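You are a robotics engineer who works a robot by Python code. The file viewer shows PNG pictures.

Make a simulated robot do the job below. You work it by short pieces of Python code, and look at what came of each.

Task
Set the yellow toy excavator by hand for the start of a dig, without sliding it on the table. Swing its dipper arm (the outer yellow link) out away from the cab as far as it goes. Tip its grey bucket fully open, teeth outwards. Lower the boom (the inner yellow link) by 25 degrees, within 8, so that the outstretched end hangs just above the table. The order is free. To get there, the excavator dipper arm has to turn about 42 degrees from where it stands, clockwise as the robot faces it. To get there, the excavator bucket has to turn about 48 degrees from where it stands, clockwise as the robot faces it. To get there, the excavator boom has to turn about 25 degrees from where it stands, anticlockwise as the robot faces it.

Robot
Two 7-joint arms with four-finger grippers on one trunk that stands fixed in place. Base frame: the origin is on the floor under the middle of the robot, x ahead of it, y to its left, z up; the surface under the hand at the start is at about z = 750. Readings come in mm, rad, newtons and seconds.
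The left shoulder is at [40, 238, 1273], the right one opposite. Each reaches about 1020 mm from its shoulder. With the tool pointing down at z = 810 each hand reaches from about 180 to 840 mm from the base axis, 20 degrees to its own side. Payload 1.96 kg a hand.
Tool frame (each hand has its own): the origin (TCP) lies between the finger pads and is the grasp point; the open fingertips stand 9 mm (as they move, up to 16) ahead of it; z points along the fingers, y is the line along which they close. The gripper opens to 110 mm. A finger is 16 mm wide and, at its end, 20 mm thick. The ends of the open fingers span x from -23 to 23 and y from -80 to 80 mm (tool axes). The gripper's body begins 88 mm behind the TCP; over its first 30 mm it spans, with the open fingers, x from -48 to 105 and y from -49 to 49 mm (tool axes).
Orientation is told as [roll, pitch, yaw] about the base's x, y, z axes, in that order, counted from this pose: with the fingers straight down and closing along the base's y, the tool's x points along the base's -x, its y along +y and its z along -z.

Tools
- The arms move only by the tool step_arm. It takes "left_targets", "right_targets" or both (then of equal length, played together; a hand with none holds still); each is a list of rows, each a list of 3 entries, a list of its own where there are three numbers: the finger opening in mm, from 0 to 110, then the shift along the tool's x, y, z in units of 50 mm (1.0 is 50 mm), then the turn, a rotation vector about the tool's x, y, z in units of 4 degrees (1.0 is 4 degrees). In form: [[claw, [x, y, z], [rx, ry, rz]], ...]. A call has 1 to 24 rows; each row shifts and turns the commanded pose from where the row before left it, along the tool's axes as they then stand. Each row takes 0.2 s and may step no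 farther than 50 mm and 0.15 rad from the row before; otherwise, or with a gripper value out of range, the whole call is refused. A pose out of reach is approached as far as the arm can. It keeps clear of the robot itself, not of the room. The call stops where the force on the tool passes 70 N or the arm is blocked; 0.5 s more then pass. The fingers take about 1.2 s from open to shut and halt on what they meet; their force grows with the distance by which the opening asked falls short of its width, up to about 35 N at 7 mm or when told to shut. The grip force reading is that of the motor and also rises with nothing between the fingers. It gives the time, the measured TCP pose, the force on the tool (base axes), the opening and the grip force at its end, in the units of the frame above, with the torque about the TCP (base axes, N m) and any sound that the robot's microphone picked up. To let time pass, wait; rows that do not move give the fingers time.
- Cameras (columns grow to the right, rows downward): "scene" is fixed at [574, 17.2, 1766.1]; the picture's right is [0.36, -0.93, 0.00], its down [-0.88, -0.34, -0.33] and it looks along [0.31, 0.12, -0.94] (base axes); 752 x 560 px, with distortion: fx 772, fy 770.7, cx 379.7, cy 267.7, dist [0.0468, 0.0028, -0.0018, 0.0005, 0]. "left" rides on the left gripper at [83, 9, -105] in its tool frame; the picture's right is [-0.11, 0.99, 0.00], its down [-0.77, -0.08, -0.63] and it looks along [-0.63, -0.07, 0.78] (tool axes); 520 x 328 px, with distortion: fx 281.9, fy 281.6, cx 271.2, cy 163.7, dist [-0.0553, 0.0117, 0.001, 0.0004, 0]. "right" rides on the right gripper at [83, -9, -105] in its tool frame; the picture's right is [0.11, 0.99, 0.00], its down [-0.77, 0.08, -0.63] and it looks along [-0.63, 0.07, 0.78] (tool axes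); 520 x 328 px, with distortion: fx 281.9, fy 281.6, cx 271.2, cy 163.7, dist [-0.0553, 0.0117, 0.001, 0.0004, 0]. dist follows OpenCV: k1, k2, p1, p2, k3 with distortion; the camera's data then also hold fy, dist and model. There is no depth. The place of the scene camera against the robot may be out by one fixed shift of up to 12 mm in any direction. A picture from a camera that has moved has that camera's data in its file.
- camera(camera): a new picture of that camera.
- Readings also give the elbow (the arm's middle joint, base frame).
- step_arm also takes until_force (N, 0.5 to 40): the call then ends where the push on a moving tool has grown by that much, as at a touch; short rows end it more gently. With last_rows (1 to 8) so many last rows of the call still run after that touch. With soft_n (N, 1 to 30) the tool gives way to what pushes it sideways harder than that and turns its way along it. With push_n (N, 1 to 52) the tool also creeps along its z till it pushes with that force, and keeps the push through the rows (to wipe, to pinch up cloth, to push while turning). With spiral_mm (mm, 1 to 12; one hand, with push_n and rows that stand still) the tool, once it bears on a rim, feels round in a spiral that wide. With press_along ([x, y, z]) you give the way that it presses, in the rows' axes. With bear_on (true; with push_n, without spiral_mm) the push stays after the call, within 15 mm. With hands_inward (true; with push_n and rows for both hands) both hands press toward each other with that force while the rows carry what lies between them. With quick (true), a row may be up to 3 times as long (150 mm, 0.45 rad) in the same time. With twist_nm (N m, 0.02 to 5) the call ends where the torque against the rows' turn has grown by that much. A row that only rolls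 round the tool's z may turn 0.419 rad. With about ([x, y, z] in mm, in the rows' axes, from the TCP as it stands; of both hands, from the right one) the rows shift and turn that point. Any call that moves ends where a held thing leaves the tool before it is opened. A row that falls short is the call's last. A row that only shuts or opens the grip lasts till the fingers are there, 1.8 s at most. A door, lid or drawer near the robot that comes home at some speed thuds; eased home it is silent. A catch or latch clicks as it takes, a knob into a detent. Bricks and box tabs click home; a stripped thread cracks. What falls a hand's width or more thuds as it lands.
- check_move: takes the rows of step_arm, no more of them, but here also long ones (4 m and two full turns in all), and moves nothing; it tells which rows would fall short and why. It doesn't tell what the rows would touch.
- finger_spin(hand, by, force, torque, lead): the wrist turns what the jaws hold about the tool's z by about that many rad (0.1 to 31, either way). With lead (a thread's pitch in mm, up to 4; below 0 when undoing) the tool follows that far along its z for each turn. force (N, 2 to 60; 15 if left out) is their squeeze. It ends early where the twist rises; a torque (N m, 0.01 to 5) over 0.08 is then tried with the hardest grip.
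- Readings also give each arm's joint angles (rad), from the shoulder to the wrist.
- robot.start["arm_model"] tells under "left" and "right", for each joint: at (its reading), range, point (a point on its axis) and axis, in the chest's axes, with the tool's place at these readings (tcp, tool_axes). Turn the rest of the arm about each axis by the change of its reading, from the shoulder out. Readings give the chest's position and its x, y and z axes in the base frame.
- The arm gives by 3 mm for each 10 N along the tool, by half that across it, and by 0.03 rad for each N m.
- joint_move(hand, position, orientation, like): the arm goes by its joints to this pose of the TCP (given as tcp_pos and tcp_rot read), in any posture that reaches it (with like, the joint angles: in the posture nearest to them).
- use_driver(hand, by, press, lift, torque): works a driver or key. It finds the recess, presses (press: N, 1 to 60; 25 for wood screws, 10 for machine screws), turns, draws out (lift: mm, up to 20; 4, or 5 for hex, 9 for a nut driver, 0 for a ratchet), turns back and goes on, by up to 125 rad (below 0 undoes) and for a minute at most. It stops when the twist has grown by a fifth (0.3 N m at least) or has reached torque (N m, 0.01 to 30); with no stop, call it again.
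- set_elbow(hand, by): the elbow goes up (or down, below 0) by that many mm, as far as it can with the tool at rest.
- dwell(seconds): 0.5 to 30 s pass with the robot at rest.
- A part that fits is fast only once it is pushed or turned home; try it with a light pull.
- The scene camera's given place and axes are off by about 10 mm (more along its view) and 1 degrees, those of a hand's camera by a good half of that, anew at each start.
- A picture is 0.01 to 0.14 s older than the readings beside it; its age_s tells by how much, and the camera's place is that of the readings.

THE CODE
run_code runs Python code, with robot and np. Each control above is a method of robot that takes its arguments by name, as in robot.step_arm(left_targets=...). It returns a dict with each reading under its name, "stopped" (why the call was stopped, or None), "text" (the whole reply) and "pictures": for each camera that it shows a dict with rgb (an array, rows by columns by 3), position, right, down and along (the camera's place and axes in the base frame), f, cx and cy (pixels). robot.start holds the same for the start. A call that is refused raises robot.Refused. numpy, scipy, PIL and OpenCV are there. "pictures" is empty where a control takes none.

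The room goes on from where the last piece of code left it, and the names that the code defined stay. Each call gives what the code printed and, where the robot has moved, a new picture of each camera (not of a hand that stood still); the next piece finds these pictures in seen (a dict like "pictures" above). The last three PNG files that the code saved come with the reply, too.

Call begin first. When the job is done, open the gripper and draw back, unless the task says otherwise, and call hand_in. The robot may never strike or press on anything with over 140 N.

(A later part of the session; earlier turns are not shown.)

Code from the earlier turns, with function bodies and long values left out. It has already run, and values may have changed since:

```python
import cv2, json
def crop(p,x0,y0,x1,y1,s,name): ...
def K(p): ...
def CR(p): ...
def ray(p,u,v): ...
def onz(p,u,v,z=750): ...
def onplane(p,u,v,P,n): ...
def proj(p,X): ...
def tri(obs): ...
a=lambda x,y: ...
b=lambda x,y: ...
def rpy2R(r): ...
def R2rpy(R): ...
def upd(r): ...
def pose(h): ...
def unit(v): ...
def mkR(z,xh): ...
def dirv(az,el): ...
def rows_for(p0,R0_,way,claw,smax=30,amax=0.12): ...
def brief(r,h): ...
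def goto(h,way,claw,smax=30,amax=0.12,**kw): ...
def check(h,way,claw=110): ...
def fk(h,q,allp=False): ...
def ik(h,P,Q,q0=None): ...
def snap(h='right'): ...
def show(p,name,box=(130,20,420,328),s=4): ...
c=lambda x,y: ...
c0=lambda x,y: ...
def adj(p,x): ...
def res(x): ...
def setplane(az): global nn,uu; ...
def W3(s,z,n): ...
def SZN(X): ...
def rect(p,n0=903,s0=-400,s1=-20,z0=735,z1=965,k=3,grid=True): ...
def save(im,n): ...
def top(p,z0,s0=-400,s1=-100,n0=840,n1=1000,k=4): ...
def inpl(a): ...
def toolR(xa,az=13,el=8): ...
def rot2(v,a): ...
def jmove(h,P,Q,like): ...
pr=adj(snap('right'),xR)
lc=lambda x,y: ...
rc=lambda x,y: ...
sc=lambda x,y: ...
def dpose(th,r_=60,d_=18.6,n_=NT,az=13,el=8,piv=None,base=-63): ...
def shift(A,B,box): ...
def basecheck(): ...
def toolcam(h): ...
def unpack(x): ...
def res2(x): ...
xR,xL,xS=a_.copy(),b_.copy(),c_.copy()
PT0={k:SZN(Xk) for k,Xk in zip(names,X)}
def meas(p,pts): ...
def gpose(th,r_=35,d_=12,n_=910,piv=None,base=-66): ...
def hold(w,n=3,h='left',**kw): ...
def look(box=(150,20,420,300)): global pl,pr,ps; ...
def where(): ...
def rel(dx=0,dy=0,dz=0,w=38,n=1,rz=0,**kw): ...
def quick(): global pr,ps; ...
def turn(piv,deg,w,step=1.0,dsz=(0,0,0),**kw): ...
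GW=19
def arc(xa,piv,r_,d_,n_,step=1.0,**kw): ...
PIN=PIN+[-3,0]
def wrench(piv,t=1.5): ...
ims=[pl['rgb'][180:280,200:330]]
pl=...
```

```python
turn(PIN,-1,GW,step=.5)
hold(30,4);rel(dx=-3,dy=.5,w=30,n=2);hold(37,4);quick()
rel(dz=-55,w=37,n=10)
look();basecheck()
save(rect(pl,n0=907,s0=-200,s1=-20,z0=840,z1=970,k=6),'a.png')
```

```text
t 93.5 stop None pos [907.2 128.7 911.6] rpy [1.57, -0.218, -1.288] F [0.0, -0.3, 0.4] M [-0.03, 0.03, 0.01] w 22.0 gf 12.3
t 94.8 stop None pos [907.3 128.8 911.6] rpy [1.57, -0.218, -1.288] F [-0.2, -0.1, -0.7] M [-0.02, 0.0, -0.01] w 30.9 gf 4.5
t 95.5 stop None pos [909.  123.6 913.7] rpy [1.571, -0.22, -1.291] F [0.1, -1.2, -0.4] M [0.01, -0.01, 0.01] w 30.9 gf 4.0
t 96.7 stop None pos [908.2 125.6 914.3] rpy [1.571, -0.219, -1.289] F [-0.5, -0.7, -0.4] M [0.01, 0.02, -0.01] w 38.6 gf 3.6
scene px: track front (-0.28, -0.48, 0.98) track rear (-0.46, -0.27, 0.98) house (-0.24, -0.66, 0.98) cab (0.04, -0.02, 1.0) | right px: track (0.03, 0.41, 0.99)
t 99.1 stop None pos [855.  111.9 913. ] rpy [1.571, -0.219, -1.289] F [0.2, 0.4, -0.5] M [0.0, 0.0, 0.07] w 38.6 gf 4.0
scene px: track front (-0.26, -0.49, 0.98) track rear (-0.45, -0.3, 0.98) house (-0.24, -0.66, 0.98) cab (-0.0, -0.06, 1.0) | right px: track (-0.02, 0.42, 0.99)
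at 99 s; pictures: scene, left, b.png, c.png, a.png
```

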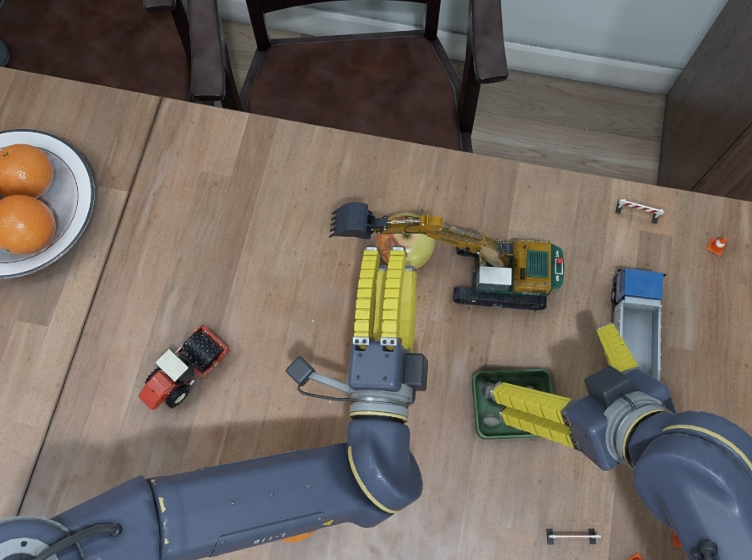

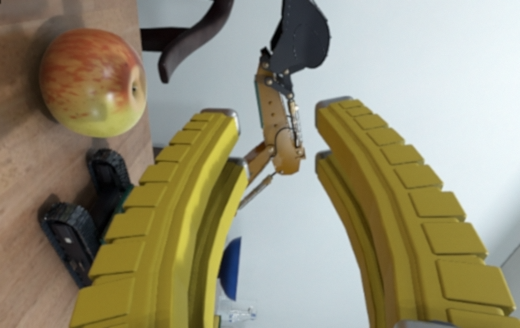

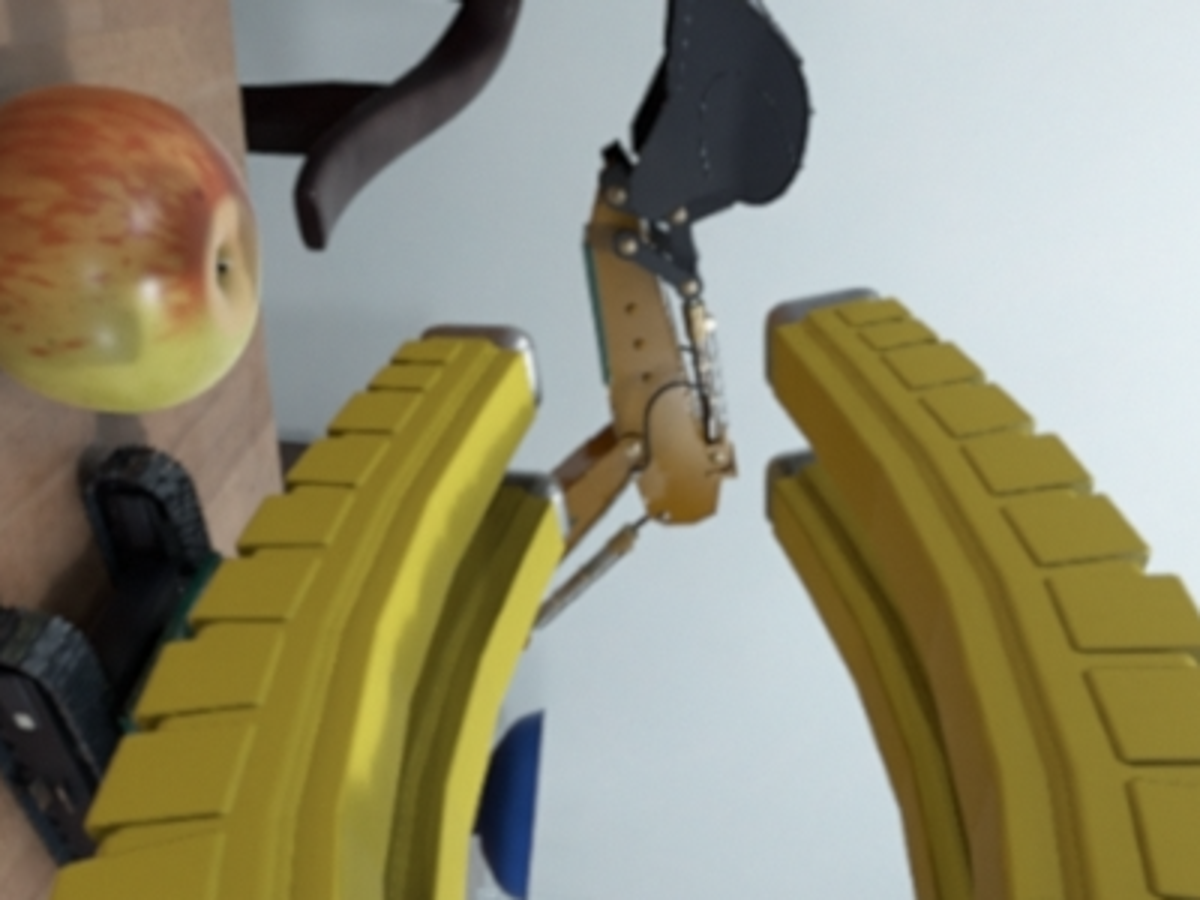

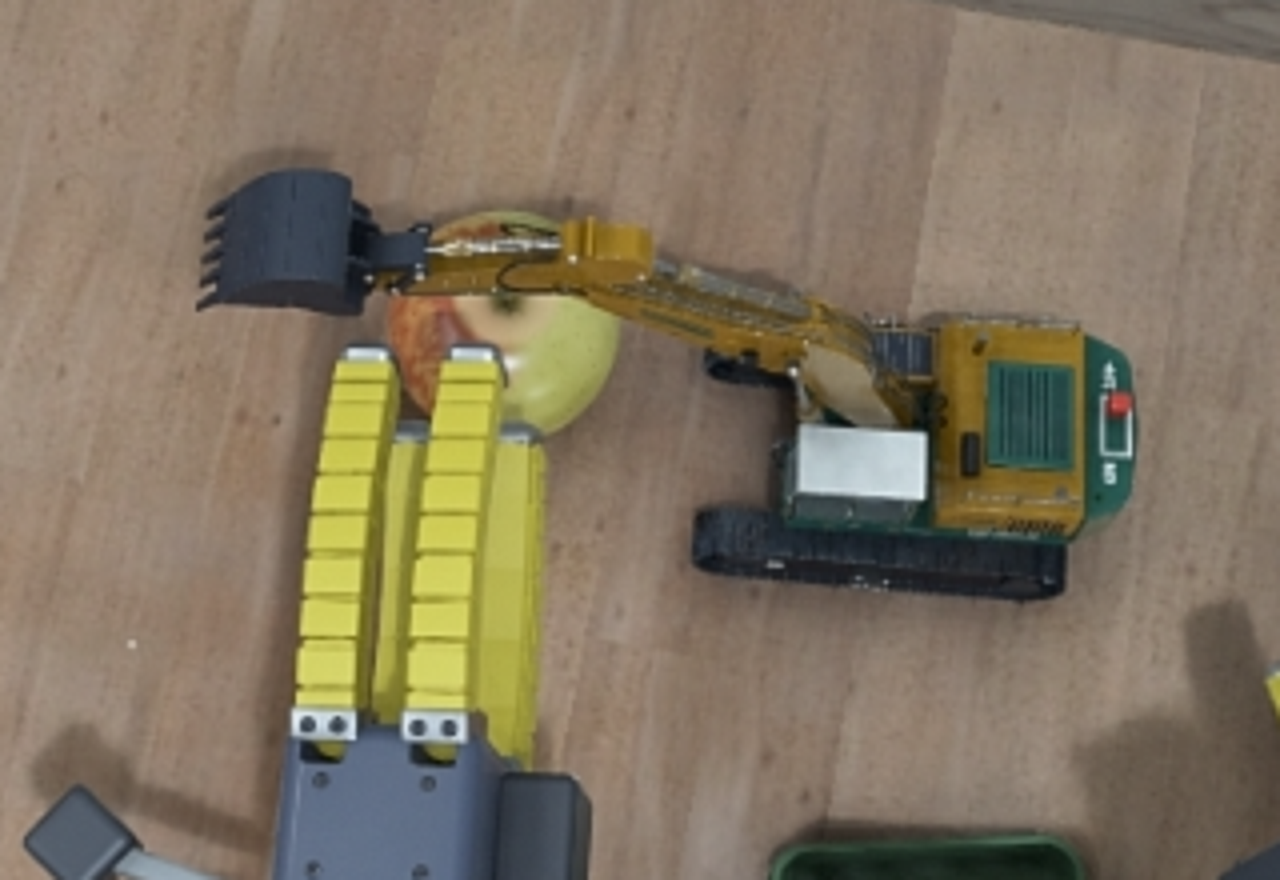

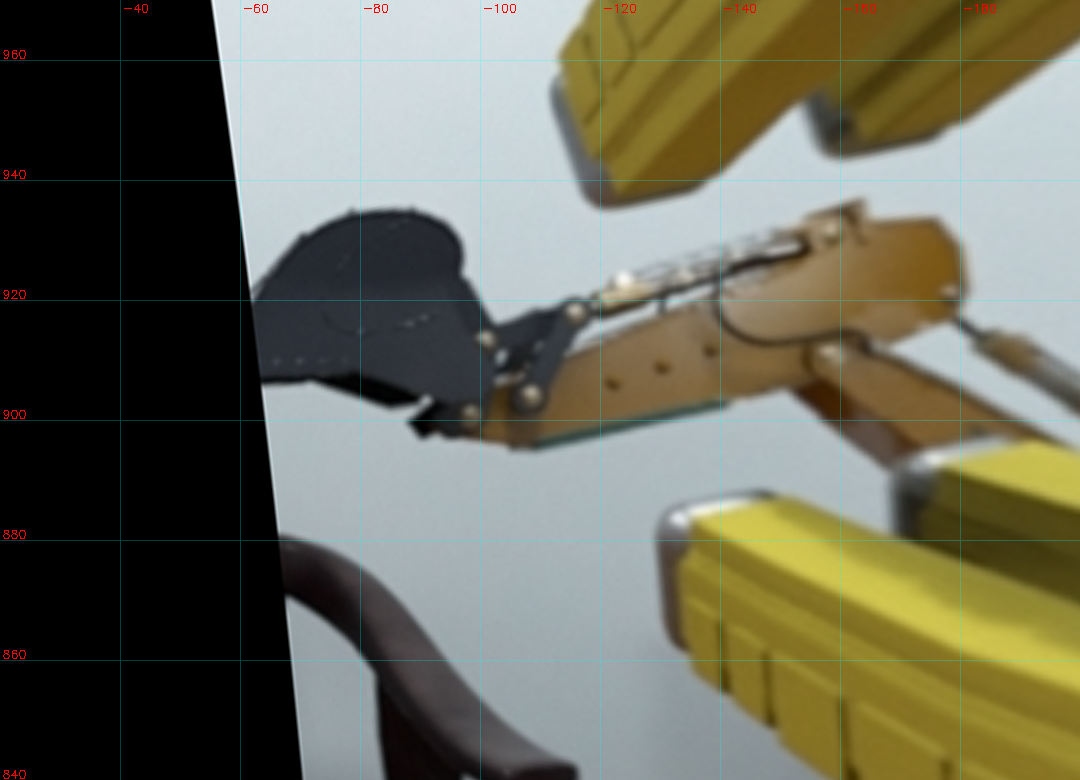

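```python
o=meas(pl,{'dip_pin':lc(633,450),'link_pin':lc(626,243),'buck_pin':lc(616,194),'dip_tail':lc(666,517),'rod_pin':lc(689,286),'buck_pin2':lc(681,214)})
BP=o['buck_pin'].copy()
d=o['buck_pin2']-o['buck_pin'];d0=PT0['buck_pin2'][:2]-PT0['buck_pin'][:2];print('bucket abs turn',np.degrees(np.arctan2(d[1],d[0])-np.arctan2(d0[1],d0[0])))
r=goto('left',[gpose(0,28,16,858,piv=BP,base=-5)],62,smax=12,amax=.05);hold(62,2);where()
look(box=(200,60,450,300));basecheck()
save(rect(pl,n0=898.5,s0=-160,s1=-20,z0=860,z1=960,k=8),'c.png')
```

```text
dip_pin [-158.3  910.7] moved [-0.5  0.7]
   link_pin [-107.2  903.5] moved [22.6 36.1]
   buck_pin [-97.6 900.5] moved [28.4 42.1]
   dip_tail [-179.4  921.6] moved [-15.6 -11. ]
   rod_pin [-114.7  917.4] moved [ 4.2 39.2]
   buck_pin2 [-100.2  913.6] moved [14.7 49.8]
   DIPPER dip_pin link_pin turn 48.7 len 51.6 (51.0)
   DIPPER dip_tail link_pin turn 48.4 len 74.4 (73.5)
   DIPPER dip_pin buck_pin turn 48.9 len 61.5 (60.6)
bucket abs turn 75.10683092734989
t 100.6 stop None pos [844.4 168.  912.7] rpy [1.571, -0.09, -1.298] F [0.2, 0.7, -0.1] M [0.02, 0.03, 0.02] w 63.1 gf 2.9
t 101.0 stop None pos [844.4 167.6 912.5] rpy [1.574, -0.092, -1.295] F [0.4, 0.1, 0.1] M [-0.01, 0.02, -0.01] w 63.1 gf 2.6
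TCP szn [-68.6 912.5 858.1] x angle -5.3 r,d [88.2 10.7] y.n -0.003 x.n -0.000
scene px: track front (-0.28, -0.46, 0.98) track rear (-0.38, -0.36, 0.99) house (-0.22, -0.66, 0.98) cab (-0.01, -0.05, 1.0) | right px: track (0.07, 0.52, 0.99)
at 101 s; pictures: scene, left, a.png, b.png, c.png
```

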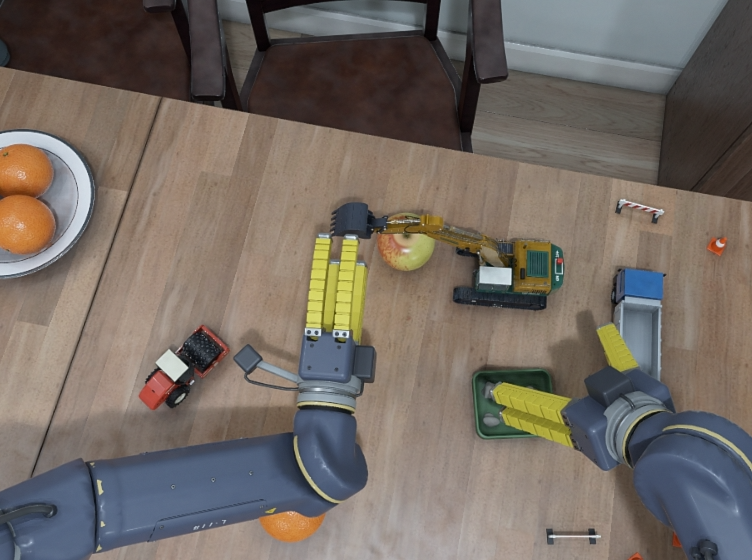

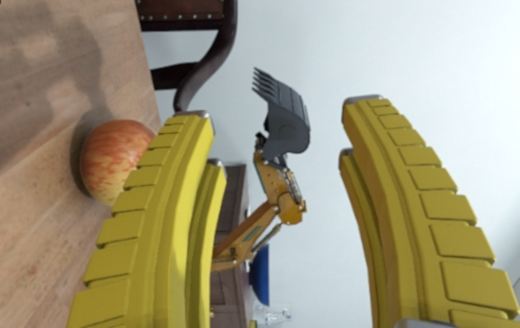

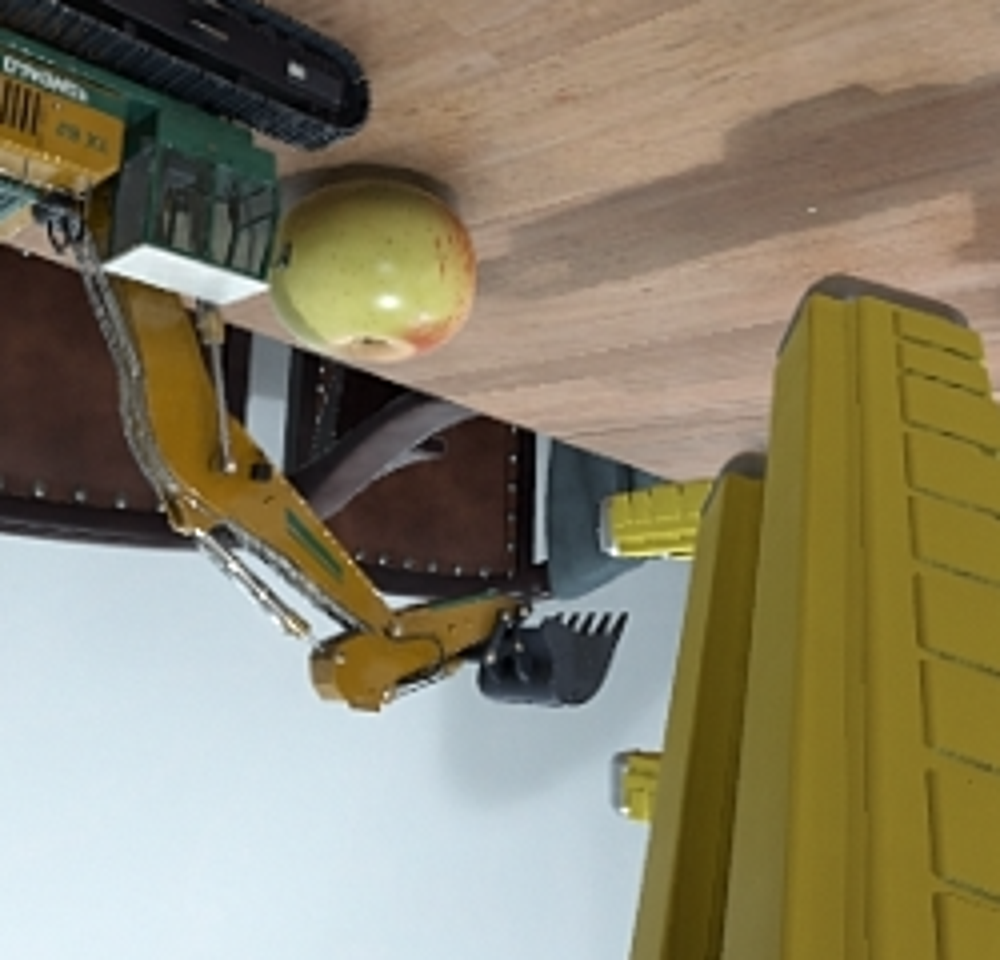

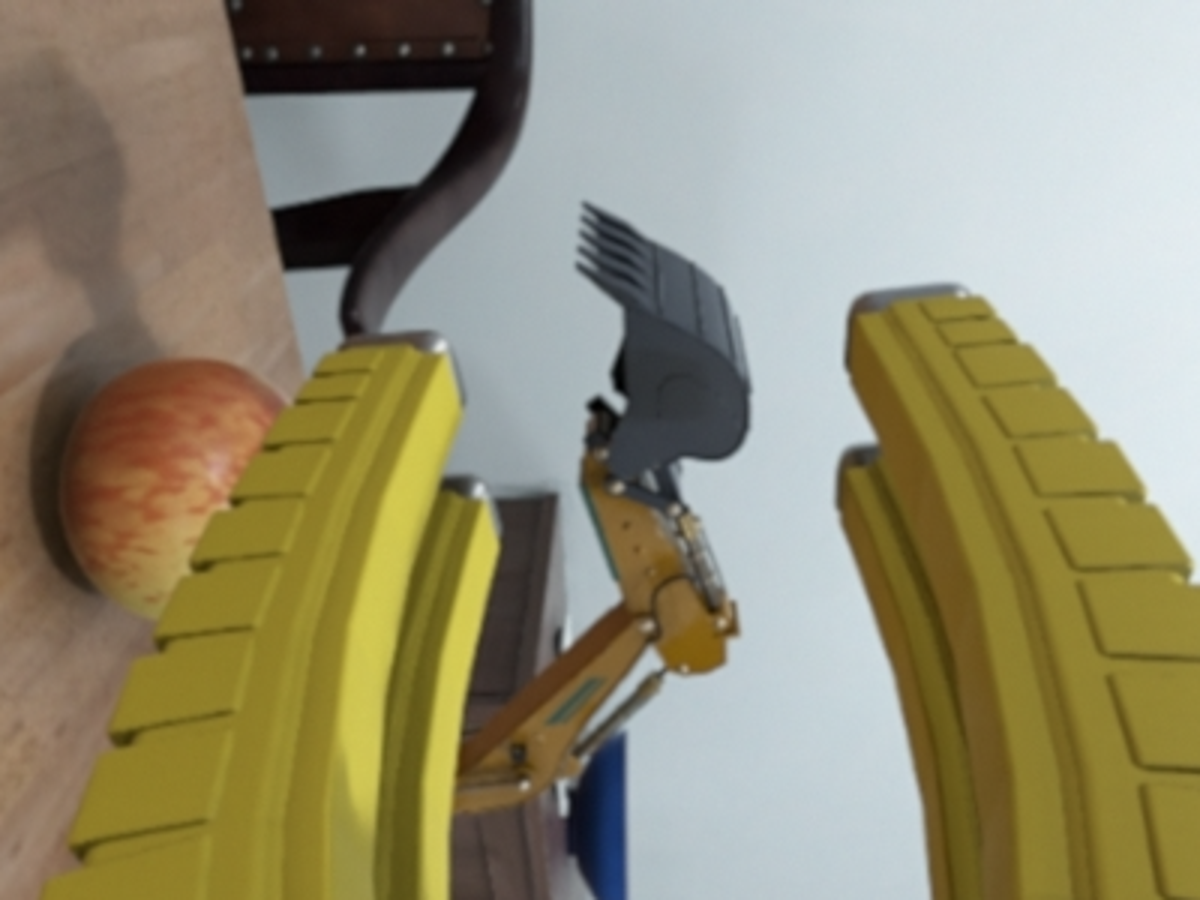

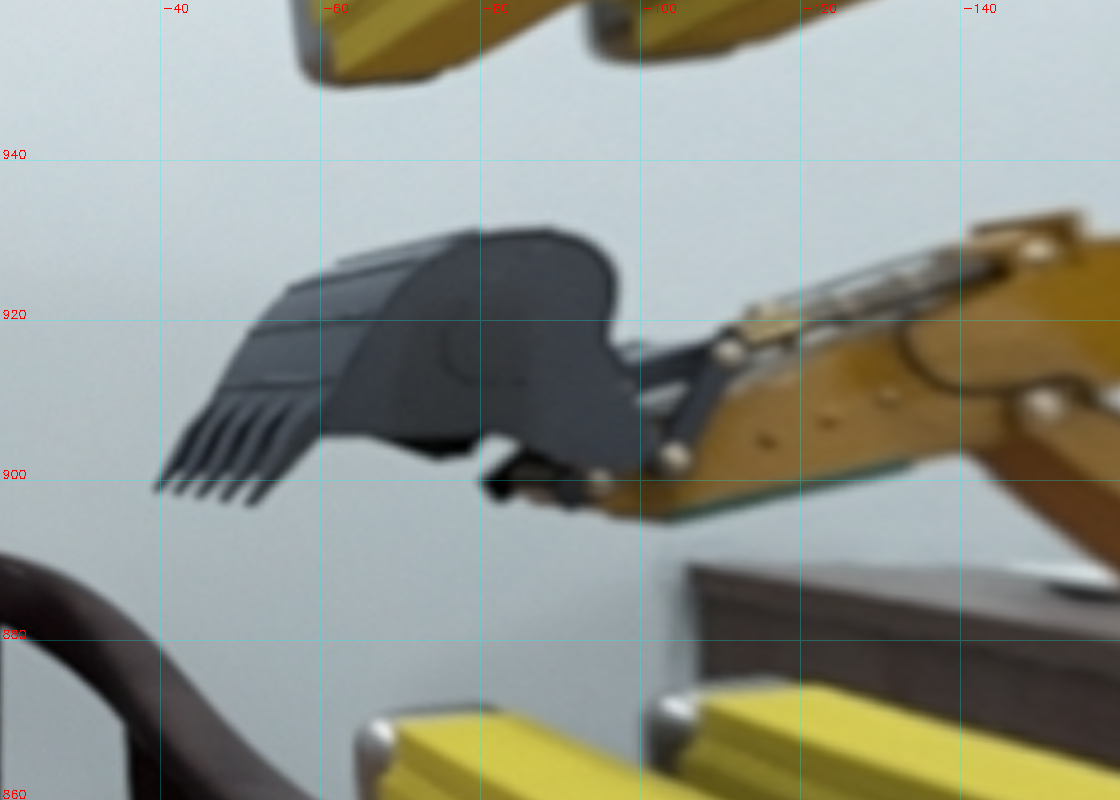

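```python
BP=np.array([-97.8,900.4]);DP=BP
r=goto('left',[gpose(0,31,16,884,piv=BP,base=-4.3)],48,smax=6);where()
r=goto('left',[gpose(0,31,16,907,piv=BP,base=-4.3)],48,smax=4,until_force=2.5);where()
look(box=(200,60,450,300));basecheck()
```

```text
t 102.5 stop None pos [868.  177.1 914.4] rpy [1.572, -0.075, -1.297] F [0.8, 0.6, 0.6] M [-0.01, 0.01, -0.01] w 49.2 gf 3.6
TCP szn [-65.9 914.4 883.4] x angle -4.3 r,d [30.7 16.3] y.n -0.001 x.n 0.002
t 104.1 stop None pos [892.6 184.  913.7] rpy [1.571, -0.074, -1.297] F [0.1, 0.3, 0.7] M [0.0, 0.01, -0.01] w 49.2 gf 2.9
TCP szn [-66.  913.7 909. ] x angle -4.2 r,d [30.7 15.6] y.n -0.000 x.n 0.002
scene px: track front (-0.27, -0.44, 0.98) track rear (-0.39, -0.34, 0.99) house (-0.22, -0.66, 0.98) cab (-0.02, -0.06, 1.0) | right px: track (0.16, 0.49, 0.99)
at 104 s; pictures: scene, left, a.png, b.png, c.png
```

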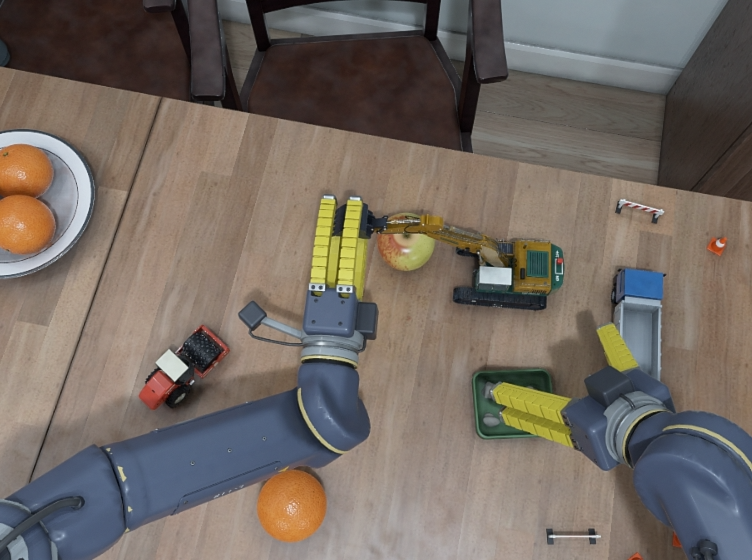

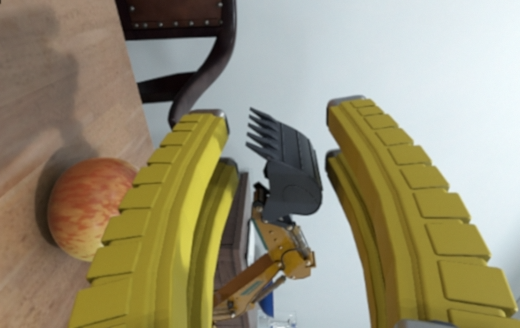

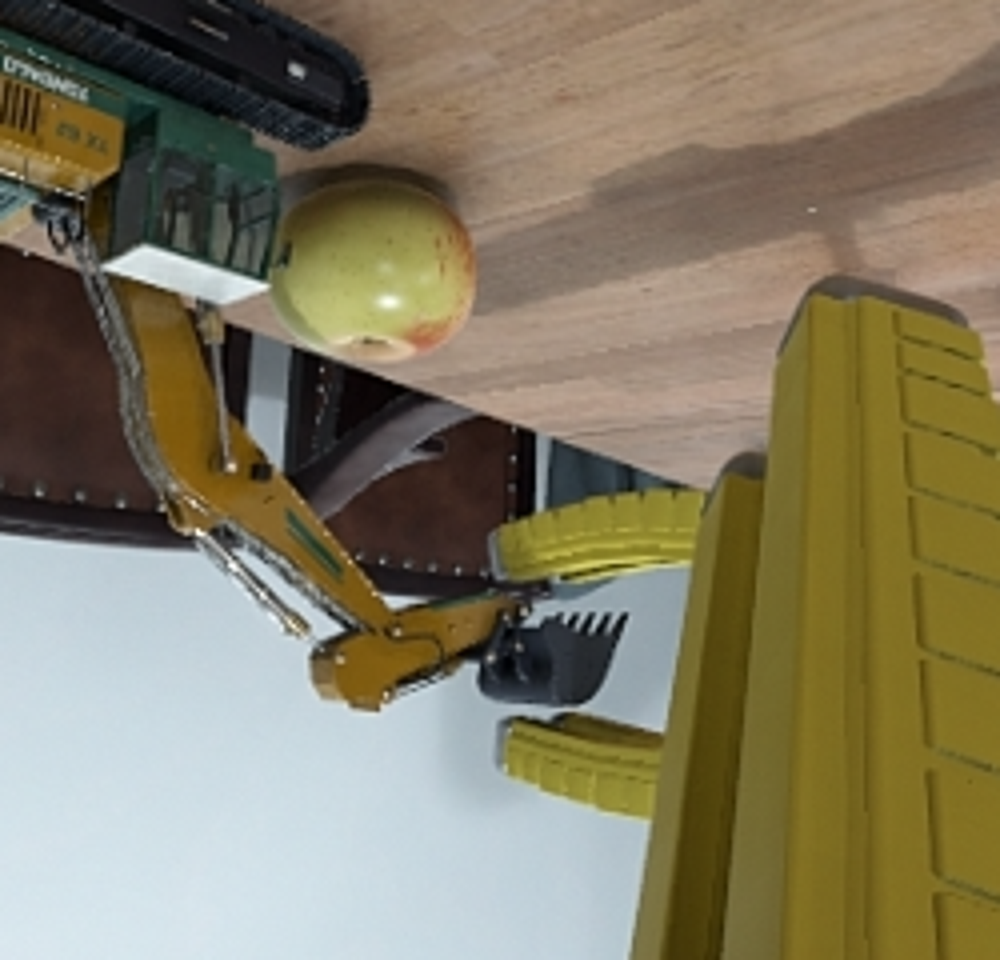

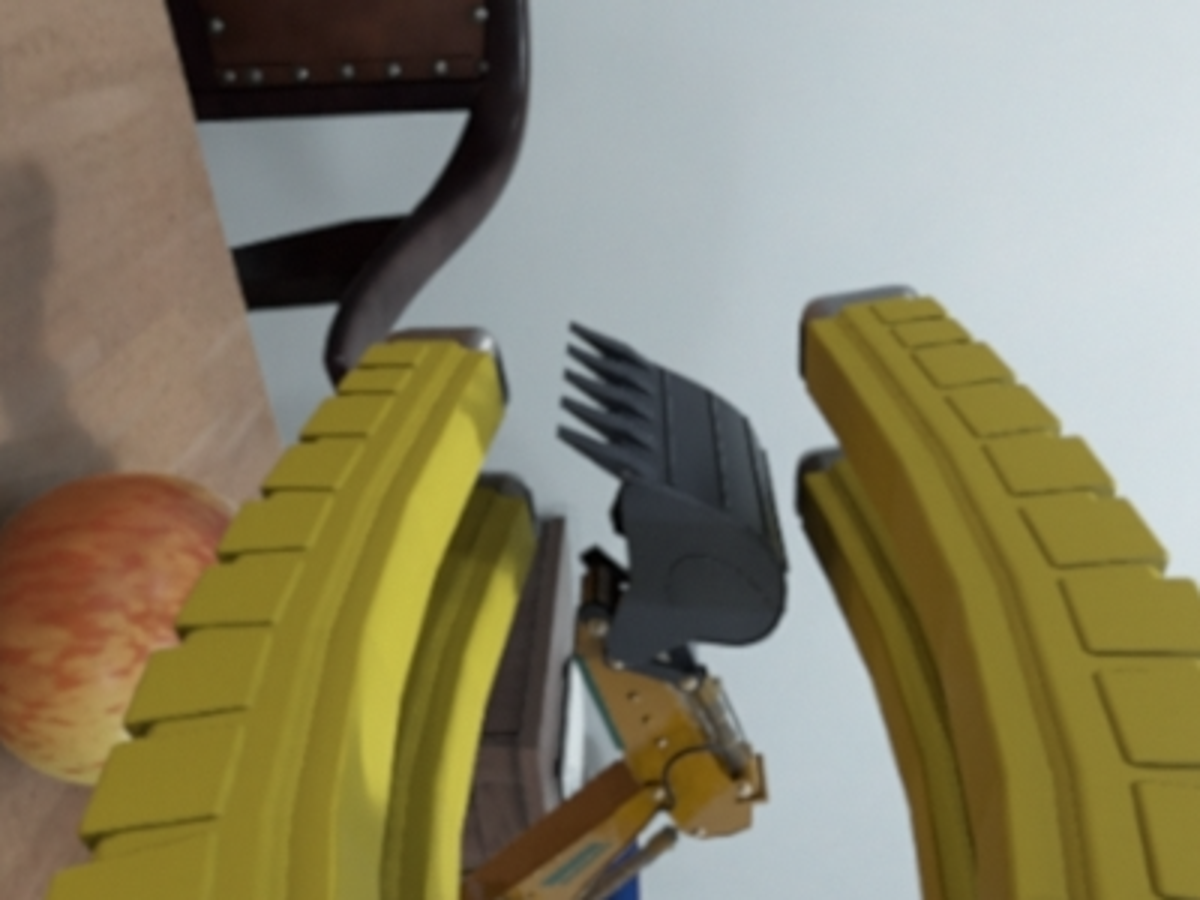

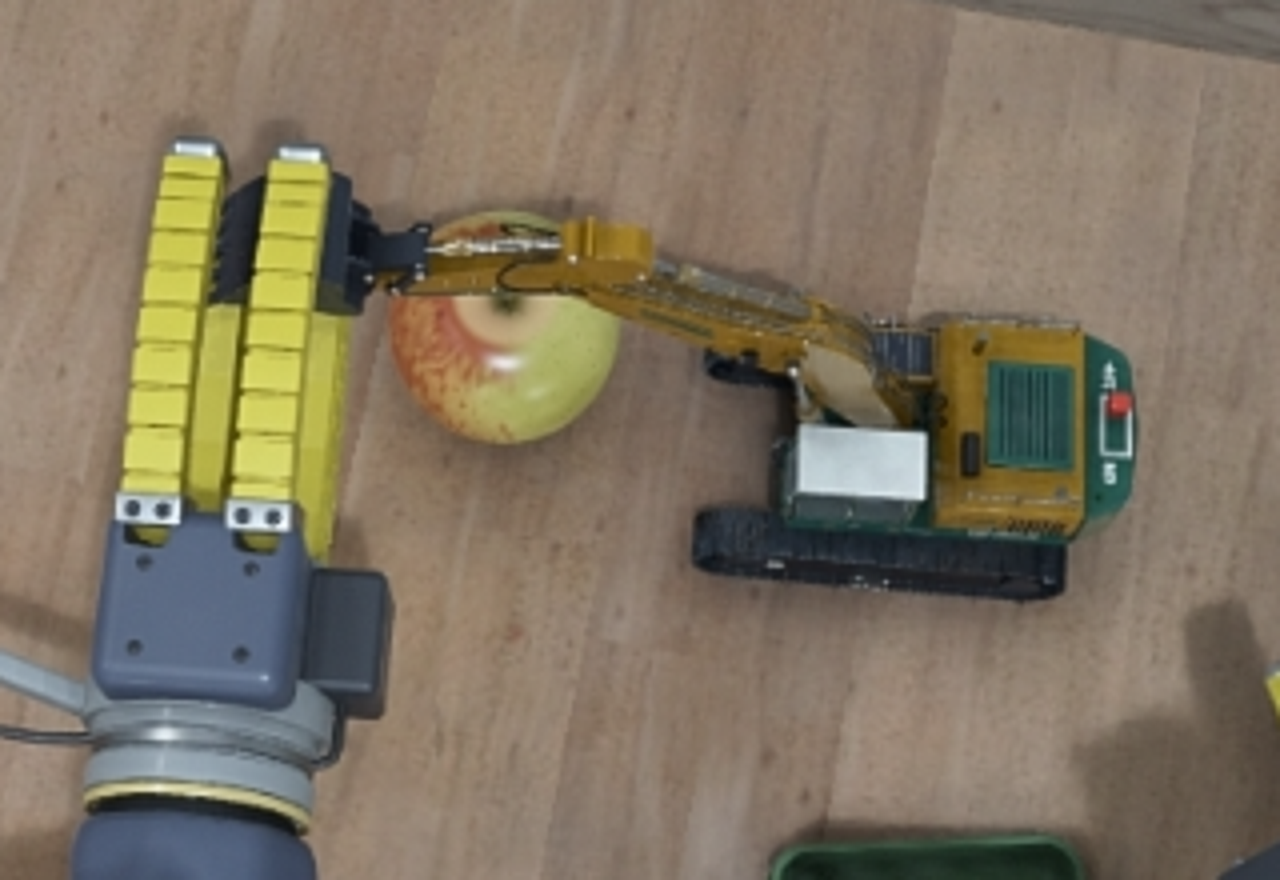

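```python
rel(dy=2.5,dx=-1,w=48,n=2);GW=35;hold(GW,5);where();quick()
wrench(BP)
turn(BP,10,GW,twist_nm=0.15);wrench(BP);where()
look(box=(200,60,450,300));basecheck()
```

```text
t 104.9 stop None pos [891.2 181.1 915.2] rpy [1.571, -0.075, -1.297] F [0.1, -0.4, -0.1] M [-0.02, -0.01, 0.01] w 49.2 gf 3.2
t 106.4 stop None pos [891.2 180.7 915.2] rpy [1.571, -0.075, -1.297] F [-0.3, 0.4, -0.3] M [0.01, 0.0, 0.0] w 36.3 gf 3.1
TCP szn [-68.8 915.2 906.7] x angle -4.3 r,d [27.8 16.9] y.n -0.000 x.n 0.002
scene px: track front (-0.25, -0.47, 0.98) track rear (-0.36, -0.35, 0.99) house (-0.21, -0.66, 0.98) cab (0.0, -0.05, 1.0) | right px: track (0.11, 0.45, 0.99)
F szn [-0.5  0.2 -0.2] M about pivot 0.000 M szn [-0.01, -0.02, -0.01]
t 110.5 stop None pos [892.1 179.  922.8] rpy [1.569, 0.095, -1.298] F [0.5, -1.0, 0.4] M [0.01, -0.03, 0.0] w 36.3 gf 4.0
F szn [ 0.7  1.3 -0.7] M about pivot 0.005 M szn [-0.05, 0.05, -0.01]
TCP szn [-70.8 922.7 907. ] x angle 5.4 r,d [29.  19.6] y.n 0.001 x.n 0.005
scene px: track front (-0.24, -0.4, 0.98) track rear (-0.43, -0.35, 0.99) house (-0.25, -0.63, 0.98) cab (-0.03, -0.05, 1.0) | right px: track (0.06, 0.43, 1.0)
at 112 s; pictures: scene, left, a.png, b.png, c.png
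```

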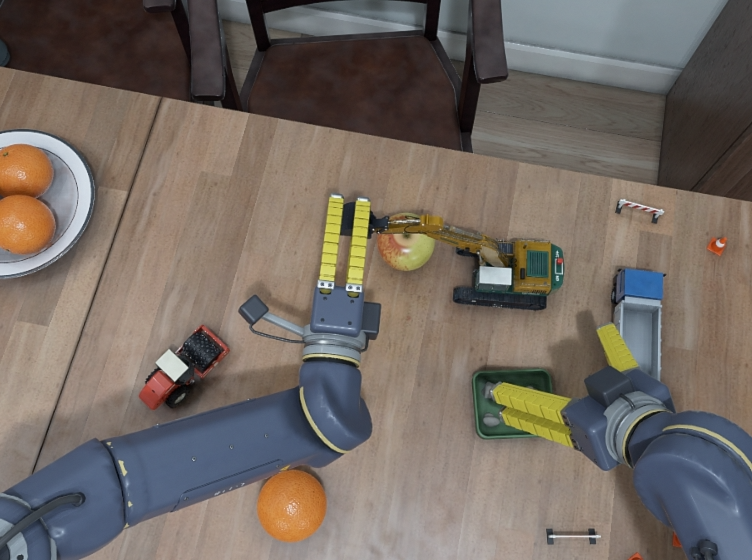

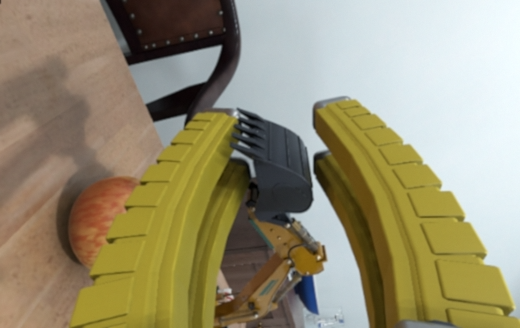

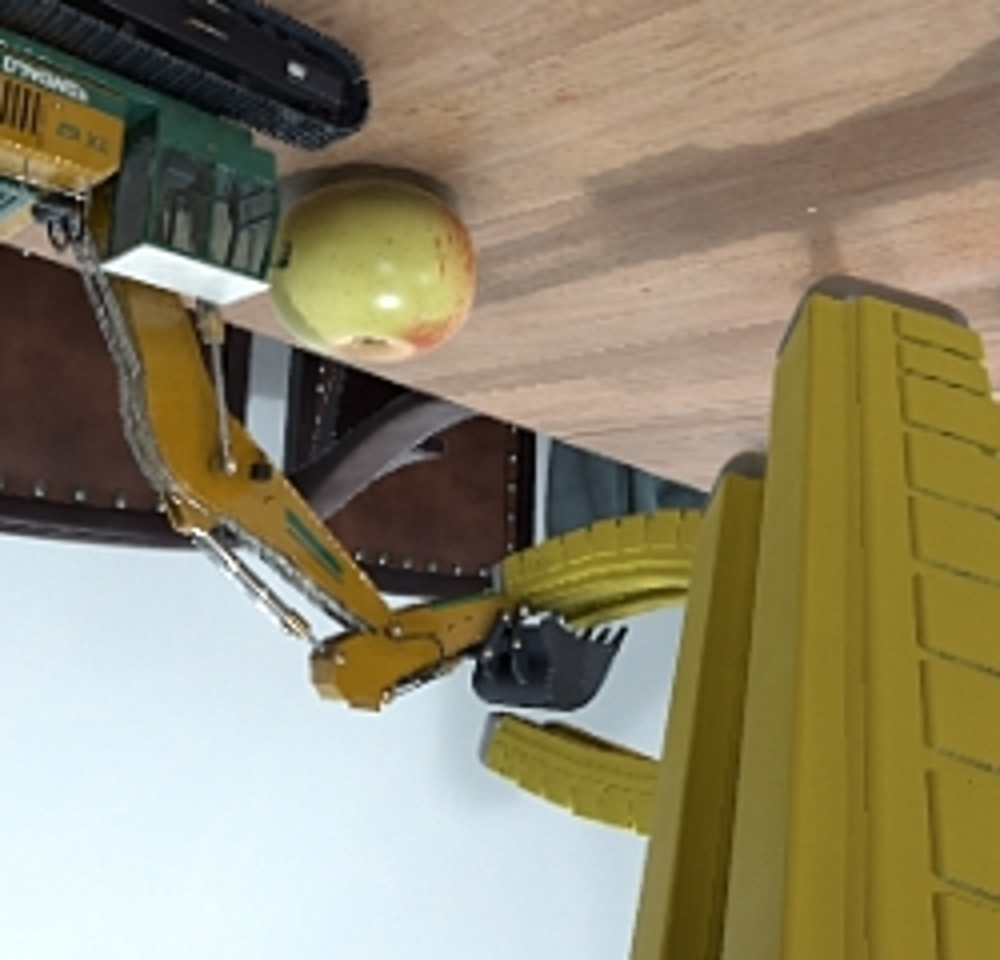

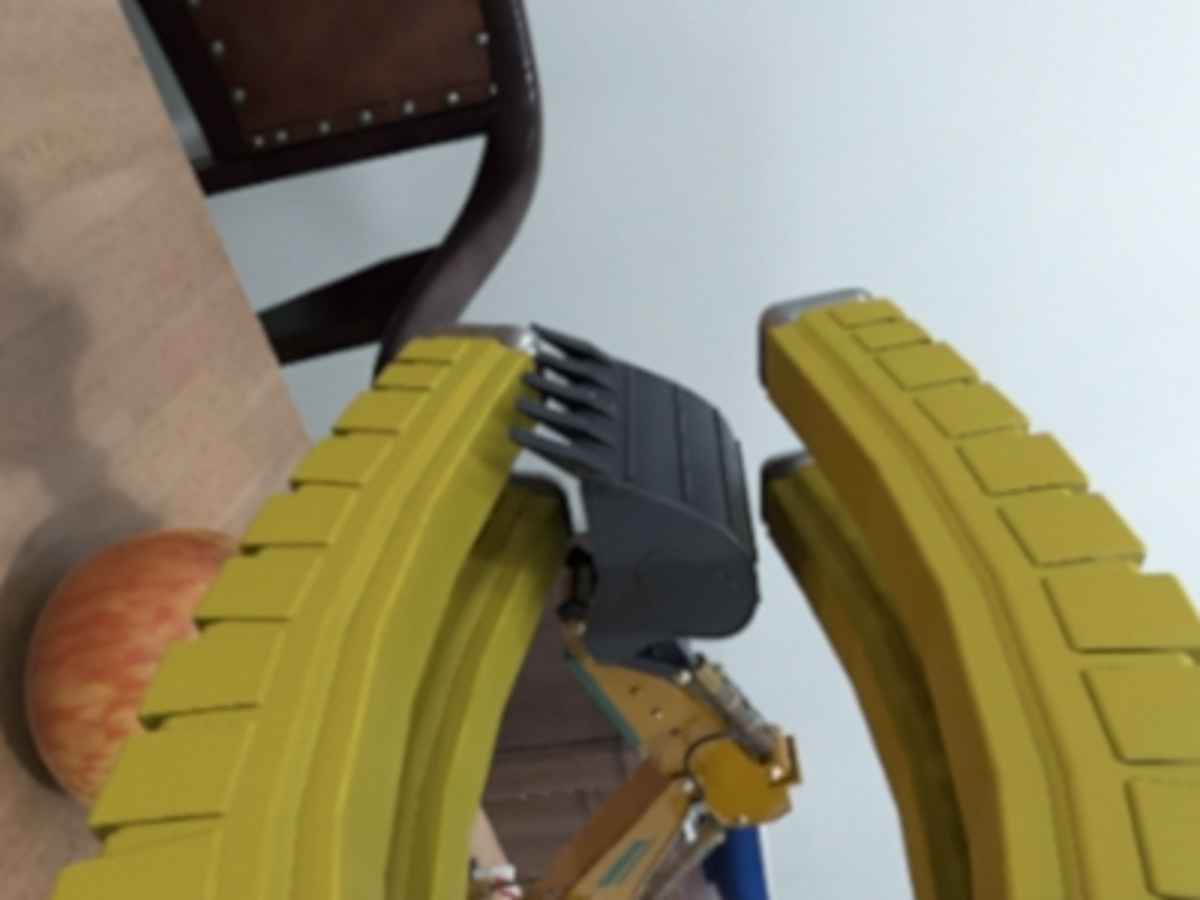

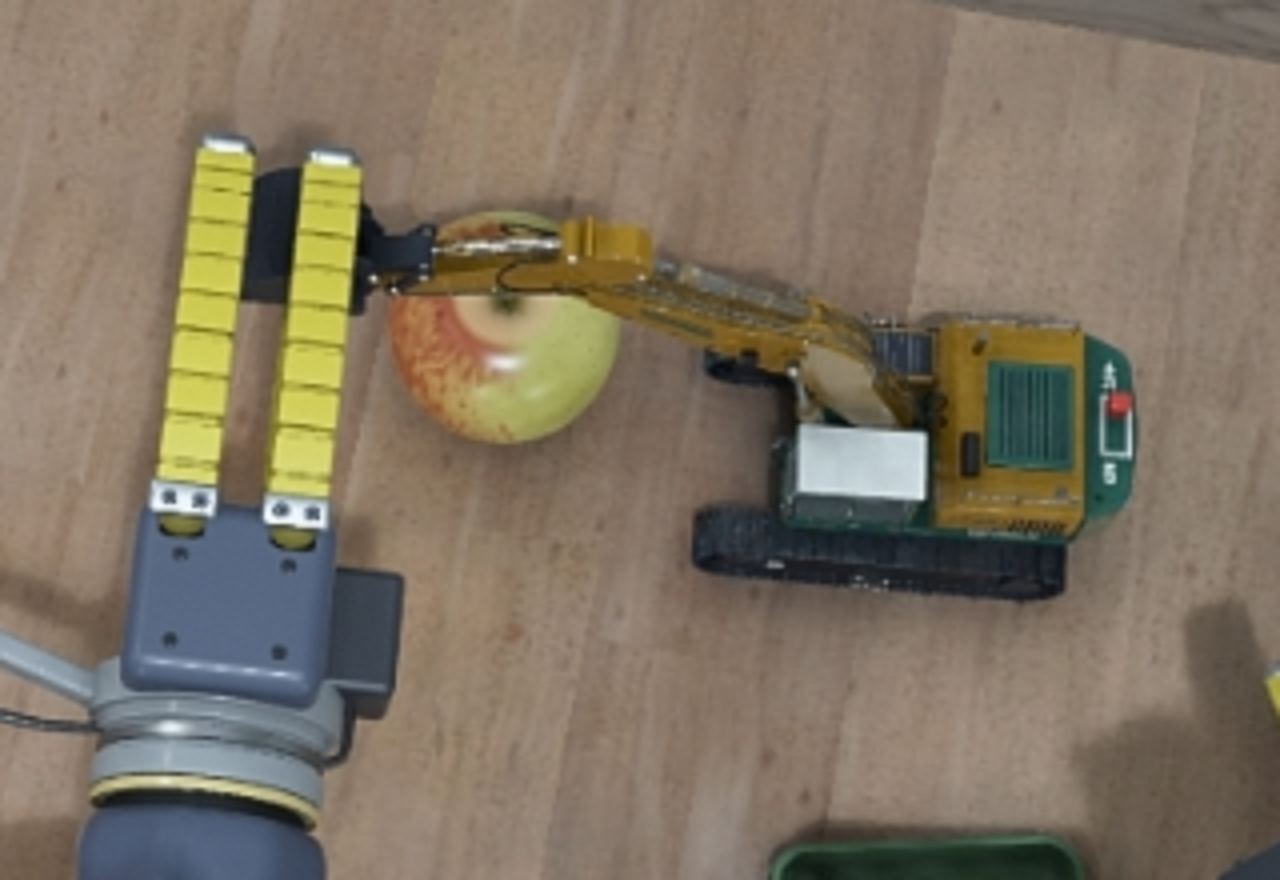

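```python
prB=pr
def armcheck(): print('  right px vs ref: boom',shift(prB,pr,(250,170,300,215)),'dipper tail',shift(prB,pr,(275,212,305,242)),'dipper mid',shift(prB,pr,(298,208,318,232)))
turn(BP,12,GW,dsz=(1.5,0,0.5),twist_nm=0.15);wrench(BP);where()
look(box=(200,60,450,300));basecheck();armcheck()
```

```text
t 114.7 stop None pos [892.9 176.1 926.4] rpy [1.568, 0.309, -1.295] F [-0.5, 0.1, -0.5] M [0.01, 0.02, 0.01] w 36.3 gf 3.9
F szn [ 0.2  1.  -0.1] M about pivot 0.018 M szn [0.0, 0.01, 0.0]
TCP szn [-73.5 926.2 907.2] x angle 17.8 r,d [31.  17.2] y.n 0.003 x.n 0.002
scene px: track front (-0.18, -0.31, 0.99) track rear (-0.52, -0.4, 0.99) house (-0.29, -0.65, 0.98) cab (-0.1, -0.09, 1.0) | right px: track (0.12, 0.47, 1.0)
  right px vs ref: boom (0.08, 0.02, 0.99) dipper tail (-0.02, -0.15, 1.0) dipper mid (-2.09, -0.06, 0.89)
at 116 s; pictures: scene, left, a.png, b.png, c.png
```

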